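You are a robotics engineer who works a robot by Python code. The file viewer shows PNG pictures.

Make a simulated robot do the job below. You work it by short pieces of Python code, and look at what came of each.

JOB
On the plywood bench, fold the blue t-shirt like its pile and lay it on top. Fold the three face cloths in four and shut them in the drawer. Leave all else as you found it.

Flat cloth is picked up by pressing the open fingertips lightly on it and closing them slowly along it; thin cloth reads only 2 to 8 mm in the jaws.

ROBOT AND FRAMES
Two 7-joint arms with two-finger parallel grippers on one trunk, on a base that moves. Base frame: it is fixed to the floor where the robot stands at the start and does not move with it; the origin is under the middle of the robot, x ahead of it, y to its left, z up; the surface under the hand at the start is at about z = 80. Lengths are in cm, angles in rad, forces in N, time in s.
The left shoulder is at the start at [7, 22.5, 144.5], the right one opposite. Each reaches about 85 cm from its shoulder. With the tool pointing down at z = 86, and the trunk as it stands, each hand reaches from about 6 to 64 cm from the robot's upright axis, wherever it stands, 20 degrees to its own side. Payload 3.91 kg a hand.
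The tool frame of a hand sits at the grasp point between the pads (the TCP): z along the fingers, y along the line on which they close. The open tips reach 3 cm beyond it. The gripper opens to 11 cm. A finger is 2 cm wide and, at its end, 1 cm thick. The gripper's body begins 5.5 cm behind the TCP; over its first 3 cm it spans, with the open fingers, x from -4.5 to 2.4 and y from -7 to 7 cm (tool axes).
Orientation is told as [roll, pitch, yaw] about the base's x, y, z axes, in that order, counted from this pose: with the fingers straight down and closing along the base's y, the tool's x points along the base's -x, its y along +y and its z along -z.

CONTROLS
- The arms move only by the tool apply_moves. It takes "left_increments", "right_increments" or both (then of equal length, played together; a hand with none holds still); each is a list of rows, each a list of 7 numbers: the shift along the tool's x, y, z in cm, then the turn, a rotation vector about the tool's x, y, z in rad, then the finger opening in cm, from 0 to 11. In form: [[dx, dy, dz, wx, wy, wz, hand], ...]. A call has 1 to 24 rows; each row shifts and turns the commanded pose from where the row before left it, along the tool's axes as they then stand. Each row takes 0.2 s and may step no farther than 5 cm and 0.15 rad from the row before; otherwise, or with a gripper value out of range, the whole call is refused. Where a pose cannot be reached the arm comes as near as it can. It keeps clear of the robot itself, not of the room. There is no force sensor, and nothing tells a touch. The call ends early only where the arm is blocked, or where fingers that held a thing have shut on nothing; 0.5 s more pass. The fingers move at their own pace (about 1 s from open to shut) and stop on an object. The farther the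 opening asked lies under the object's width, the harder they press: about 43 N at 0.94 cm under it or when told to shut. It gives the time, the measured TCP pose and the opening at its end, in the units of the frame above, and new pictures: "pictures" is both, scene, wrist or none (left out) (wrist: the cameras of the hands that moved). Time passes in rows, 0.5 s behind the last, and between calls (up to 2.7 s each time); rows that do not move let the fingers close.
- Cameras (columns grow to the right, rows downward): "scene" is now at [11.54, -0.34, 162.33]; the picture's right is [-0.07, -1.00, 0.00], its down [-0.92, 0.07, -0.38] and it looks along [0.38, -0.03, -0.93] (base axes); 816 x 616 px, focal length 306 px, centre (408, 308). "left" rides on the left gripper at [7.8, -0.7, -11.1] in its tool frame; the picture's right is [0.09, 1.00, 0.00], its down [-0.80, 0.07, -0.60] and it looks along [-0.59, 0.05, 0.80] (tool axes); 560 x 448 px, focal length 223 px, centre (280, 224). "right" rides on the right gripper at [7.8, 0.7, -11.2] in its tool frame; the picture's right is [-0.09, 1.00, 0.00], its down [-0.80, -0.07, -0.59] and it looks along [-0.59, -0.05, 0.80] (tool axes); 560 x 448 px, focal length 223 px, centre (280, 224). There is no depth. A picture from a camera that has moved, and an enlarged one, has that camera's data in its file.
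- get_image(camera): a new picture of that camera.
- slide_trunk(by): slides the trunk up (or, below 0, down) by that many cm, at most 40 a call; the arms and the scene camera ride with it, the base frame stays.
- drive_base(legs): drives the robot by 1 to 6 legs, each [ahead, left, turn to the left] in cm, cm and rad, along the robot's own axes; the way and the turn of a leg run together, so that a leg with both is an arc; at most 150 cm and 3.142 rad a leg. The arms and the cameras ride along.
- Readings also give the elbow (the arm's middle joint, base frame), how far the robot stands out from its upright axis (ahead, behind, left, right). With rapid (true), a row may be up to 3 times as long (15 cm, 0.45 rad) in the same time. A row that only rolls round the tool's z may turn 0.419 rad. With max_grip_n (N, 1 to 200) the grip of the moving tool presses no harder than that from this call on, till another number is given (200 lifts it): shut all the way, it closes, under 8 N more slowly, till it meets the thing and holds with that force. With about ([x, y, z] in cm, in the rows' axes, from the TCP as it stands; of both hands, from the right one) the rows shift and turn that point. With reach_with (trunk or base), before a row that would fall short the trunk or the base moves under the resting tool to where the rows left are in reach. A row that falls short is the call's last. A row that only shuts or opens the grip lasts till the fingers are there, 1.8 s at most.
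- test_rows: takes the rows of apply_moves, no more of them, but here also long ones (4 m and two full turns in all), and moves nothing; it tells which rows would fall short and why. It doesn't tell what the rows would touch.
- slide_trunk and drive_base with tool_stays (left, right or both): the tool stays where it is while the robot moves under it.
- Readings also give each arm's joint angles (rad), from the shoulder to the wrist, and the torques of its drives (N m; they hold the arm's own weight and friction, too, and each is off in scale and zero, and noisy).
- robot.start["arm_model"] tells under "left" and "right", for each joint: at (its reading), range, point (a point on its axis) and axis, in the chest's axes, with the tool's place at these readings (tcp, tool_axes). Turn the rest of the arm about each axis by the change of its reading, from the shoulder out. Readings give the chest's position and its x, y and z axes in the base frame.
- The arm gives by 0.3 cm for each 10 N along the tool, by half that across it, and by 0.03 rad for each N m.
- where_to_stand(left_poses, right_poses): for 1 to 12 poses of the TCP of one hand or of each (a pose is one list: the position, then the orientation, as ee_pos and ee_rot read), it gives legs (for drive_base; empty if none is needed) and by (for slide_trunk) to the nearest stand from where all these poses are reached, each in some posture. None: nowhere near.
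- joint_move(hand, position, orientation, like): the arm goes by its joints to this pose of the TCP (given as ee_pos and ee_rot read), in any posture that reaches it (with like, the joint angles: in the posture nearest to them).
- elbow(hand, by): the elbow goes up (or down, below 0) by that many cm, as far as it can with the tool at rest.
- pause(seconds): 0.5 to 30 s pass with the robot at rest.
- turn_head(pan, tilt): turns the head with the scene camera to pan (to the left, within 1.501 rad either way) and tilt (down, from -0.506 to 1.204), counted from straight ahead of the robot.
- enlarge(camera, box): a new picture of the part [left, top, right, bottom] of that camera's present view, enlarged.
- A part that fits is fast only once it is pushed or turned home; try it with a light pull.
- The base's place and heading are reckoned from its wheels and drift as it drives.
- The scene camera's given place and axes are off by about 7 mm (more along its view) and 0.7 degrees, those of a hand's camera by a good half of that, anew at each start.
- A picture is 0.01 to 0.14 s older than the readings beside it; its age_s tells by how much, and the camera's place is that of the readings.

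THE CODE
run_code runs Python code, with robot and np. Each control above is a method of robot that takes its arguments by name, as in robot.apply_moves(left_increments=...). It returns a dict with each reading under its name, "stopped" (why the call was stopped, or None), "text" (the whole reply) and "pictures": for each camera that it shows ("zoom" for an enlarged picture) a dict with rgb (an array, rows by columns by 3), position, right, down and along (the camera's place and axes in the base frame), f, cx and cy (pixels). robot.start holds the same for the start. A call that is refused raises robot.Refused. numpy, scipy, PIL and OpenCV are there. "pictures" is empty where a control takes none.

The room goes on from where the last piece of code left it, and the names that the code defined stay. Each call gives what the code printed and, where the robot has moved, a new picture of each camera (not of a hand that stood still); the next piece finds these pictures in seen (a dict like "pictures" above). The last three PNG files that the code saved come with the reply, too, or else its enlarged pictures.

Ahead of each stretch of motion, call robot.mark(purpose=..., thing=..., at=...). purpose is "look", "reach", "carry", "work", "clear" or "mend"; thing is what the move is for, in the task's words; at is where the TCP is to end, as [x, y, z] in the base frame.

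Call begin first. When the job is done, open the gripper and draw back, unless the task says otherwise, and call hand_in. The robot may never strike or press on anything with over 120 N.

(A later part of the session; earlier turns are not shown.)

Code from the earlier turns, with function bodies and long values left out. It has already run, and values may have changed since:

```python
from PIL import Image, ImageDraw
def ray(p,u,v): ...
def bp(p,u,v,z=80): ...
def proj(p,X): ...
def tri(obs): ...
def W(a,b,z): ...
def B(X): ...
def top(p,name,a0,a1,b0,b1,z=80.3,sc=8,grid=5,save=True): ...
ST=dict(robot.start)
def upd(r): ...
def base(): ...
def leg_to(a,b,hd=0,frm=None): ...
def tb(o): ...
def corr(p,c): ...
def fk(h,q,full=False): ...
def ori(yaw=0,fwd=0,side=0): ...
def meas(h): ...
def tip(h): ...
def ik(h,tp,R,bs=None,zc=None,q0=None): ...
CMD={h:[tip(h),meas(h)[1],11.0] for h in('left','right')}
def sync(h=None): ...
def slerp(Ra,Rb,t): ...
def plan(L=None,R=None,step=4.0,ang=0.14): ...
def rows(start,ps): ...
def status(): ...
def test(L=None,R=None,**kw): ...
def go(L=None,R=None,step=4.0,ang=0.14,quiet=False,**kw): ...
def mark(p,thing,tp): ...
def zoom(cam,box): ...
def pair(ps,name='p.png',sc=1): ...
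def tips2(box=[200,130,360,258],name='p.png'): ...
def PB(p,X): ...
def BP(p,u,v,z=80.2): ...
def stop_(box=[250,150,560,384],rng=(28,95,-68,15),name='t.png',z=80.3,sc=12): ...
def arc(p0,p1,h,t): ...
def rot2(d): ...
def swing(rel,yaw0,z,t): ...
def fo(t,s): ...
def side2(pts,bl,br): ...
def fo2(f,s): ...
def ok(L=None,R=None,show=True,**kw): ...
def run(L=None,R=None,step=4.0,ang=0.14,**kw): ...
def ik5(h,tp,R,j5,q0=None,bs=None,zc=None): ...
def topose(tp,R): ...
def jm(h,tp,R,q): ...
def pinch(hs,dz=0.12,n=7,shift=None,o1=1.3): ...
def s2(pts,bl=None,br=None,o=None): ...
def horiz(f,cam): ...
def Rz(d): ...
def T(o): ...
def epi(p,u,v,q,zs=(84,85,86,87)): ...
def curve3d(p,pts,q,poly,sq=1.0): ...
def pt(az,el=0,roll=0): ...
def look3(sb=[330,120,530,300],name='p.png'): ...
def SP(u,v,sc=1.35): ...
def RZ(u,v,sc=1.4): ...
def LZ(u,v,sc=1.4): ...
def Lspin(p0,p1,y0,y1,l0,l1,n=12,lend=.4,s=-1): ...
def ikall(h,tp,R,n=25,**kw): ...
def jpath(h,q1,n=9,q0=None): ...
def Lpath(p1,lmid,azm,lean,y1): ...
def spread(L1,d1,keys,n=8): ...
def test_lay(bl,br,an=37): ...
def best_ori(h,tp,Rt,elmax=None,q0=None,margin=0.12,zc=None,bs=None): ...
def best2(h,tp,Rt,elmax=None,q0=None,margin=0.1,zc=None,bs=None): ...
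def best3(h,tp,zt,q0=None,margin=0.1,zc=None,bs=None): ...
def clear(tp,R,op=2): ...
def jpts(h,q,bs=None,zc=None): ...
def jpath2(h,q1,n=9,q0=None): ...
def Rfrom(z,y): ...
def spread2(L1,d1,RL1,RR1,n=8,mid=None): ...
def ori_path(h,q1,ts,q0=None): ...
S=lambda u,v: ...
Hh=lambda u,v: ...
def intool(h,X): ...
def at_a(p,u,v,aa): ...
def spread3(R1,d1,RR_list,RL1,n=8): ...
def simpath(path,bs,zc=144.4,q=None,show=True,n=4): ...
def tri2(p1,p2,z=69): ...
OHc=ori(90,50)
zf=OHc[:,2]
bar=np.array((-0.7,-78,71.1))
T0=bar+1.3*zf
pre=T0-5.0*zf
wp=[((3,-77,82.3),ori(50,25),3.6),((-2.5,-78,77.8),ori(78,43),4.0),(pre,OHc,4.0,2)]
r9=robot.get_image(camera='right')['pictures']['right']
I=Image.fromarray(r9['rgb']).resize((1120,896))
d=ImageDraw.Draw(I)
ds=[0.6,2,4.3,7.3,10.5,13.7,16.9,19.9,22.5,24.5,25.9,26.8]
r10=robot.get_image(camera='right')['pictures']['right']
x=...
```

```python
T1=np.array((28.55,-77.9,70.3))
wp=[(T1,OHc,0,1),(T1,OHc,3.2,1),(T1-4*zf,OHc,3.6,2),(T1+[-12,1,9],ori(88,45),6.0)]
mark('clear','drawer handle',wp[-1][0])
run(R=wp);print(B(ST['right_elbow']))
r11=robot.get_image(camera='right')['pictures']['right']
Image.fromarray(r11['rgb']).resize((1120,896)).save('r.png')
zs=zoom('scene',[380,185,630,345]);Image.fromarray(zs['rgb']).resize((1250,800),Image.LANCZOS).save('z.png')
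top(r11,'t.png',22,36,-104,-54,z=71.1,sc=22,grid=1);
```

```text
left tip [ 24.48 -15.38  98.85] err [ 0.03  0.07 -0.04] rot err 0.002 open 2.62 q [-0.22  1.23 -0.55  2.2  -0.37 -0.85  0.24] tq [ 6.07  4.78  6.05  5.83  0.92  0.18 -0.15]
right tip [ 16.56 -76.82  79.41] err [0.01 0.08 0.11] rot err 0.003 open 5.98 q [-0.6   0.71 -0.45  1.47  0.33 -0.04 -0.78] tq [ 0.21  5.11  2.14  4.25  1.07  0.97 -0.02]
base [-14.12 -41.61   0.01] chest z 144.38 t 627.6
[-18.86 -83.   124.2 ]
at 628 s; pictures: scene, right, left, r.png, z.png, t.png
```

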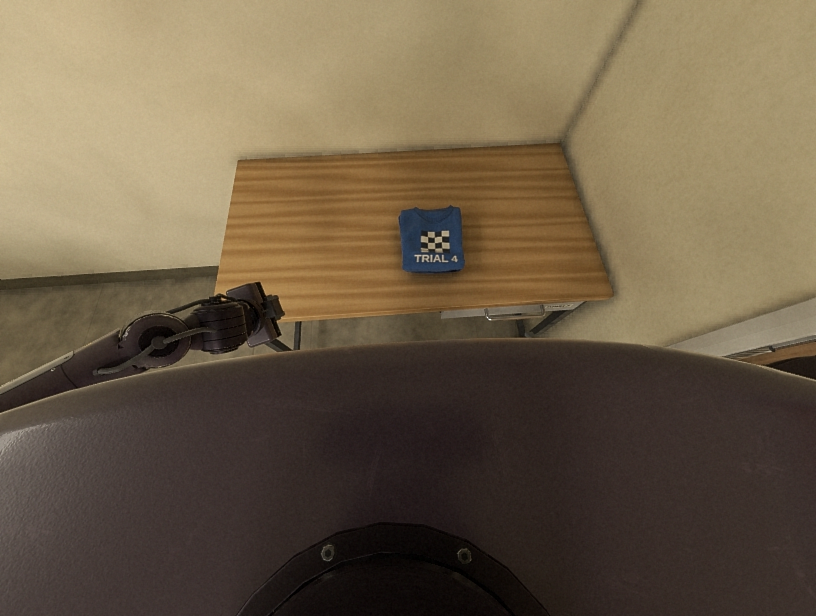

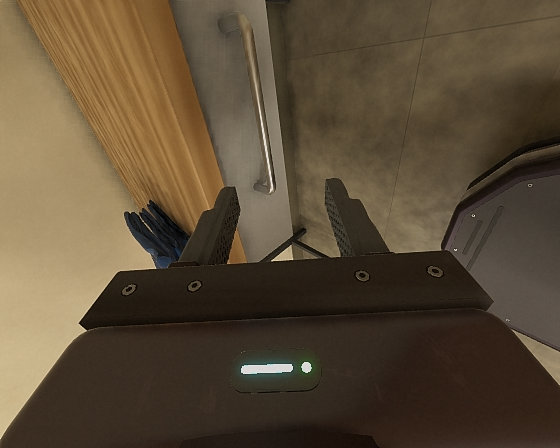

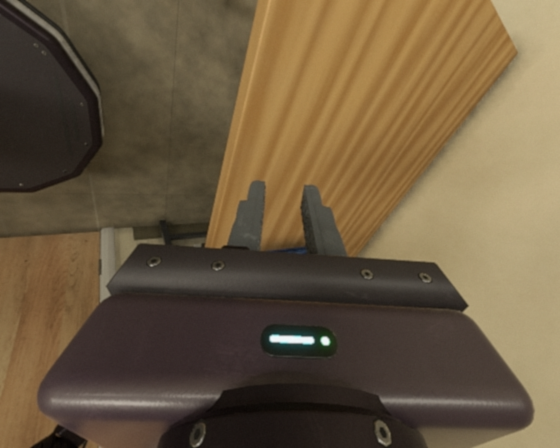

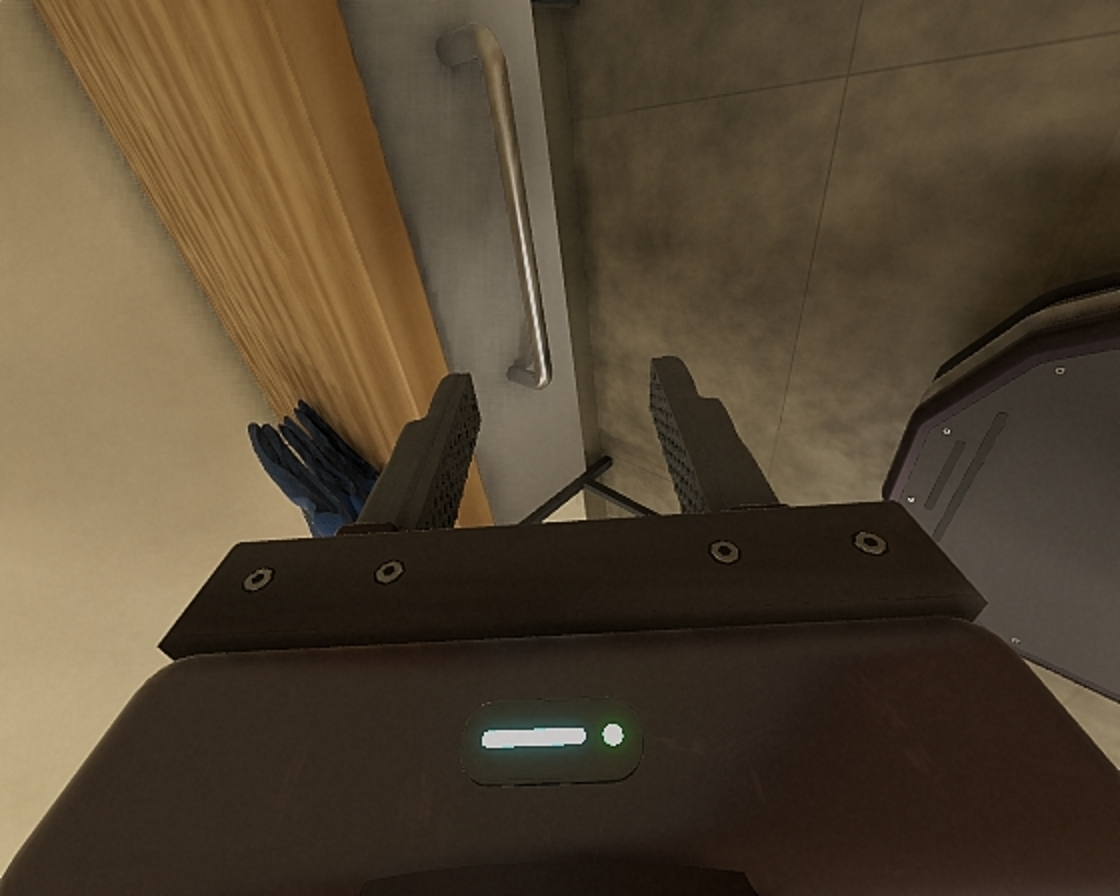

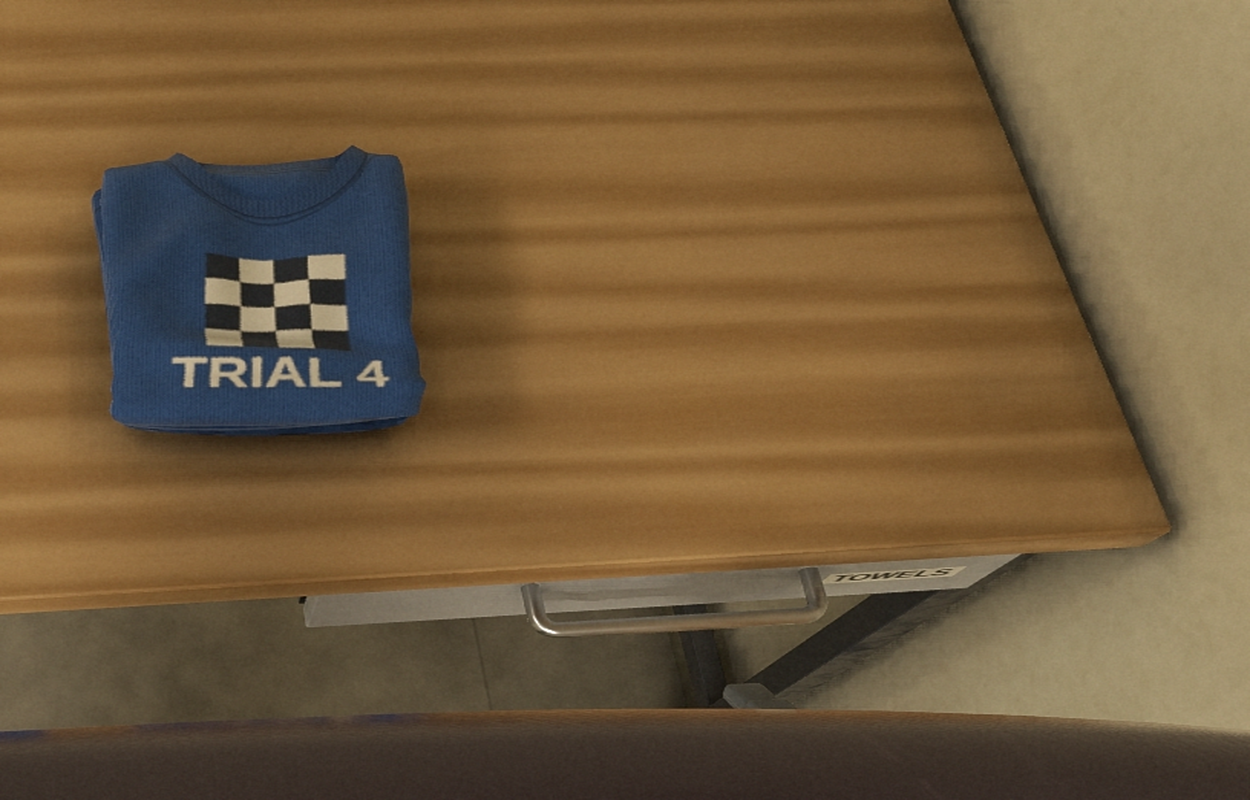

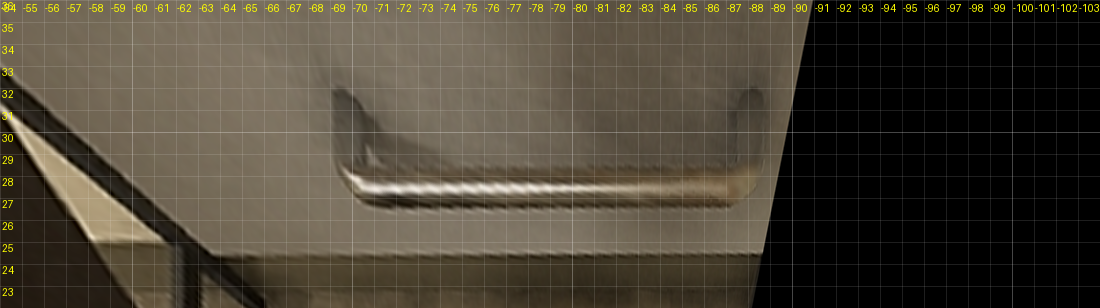

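Request:
hand_in()

```text
Handed in.
```

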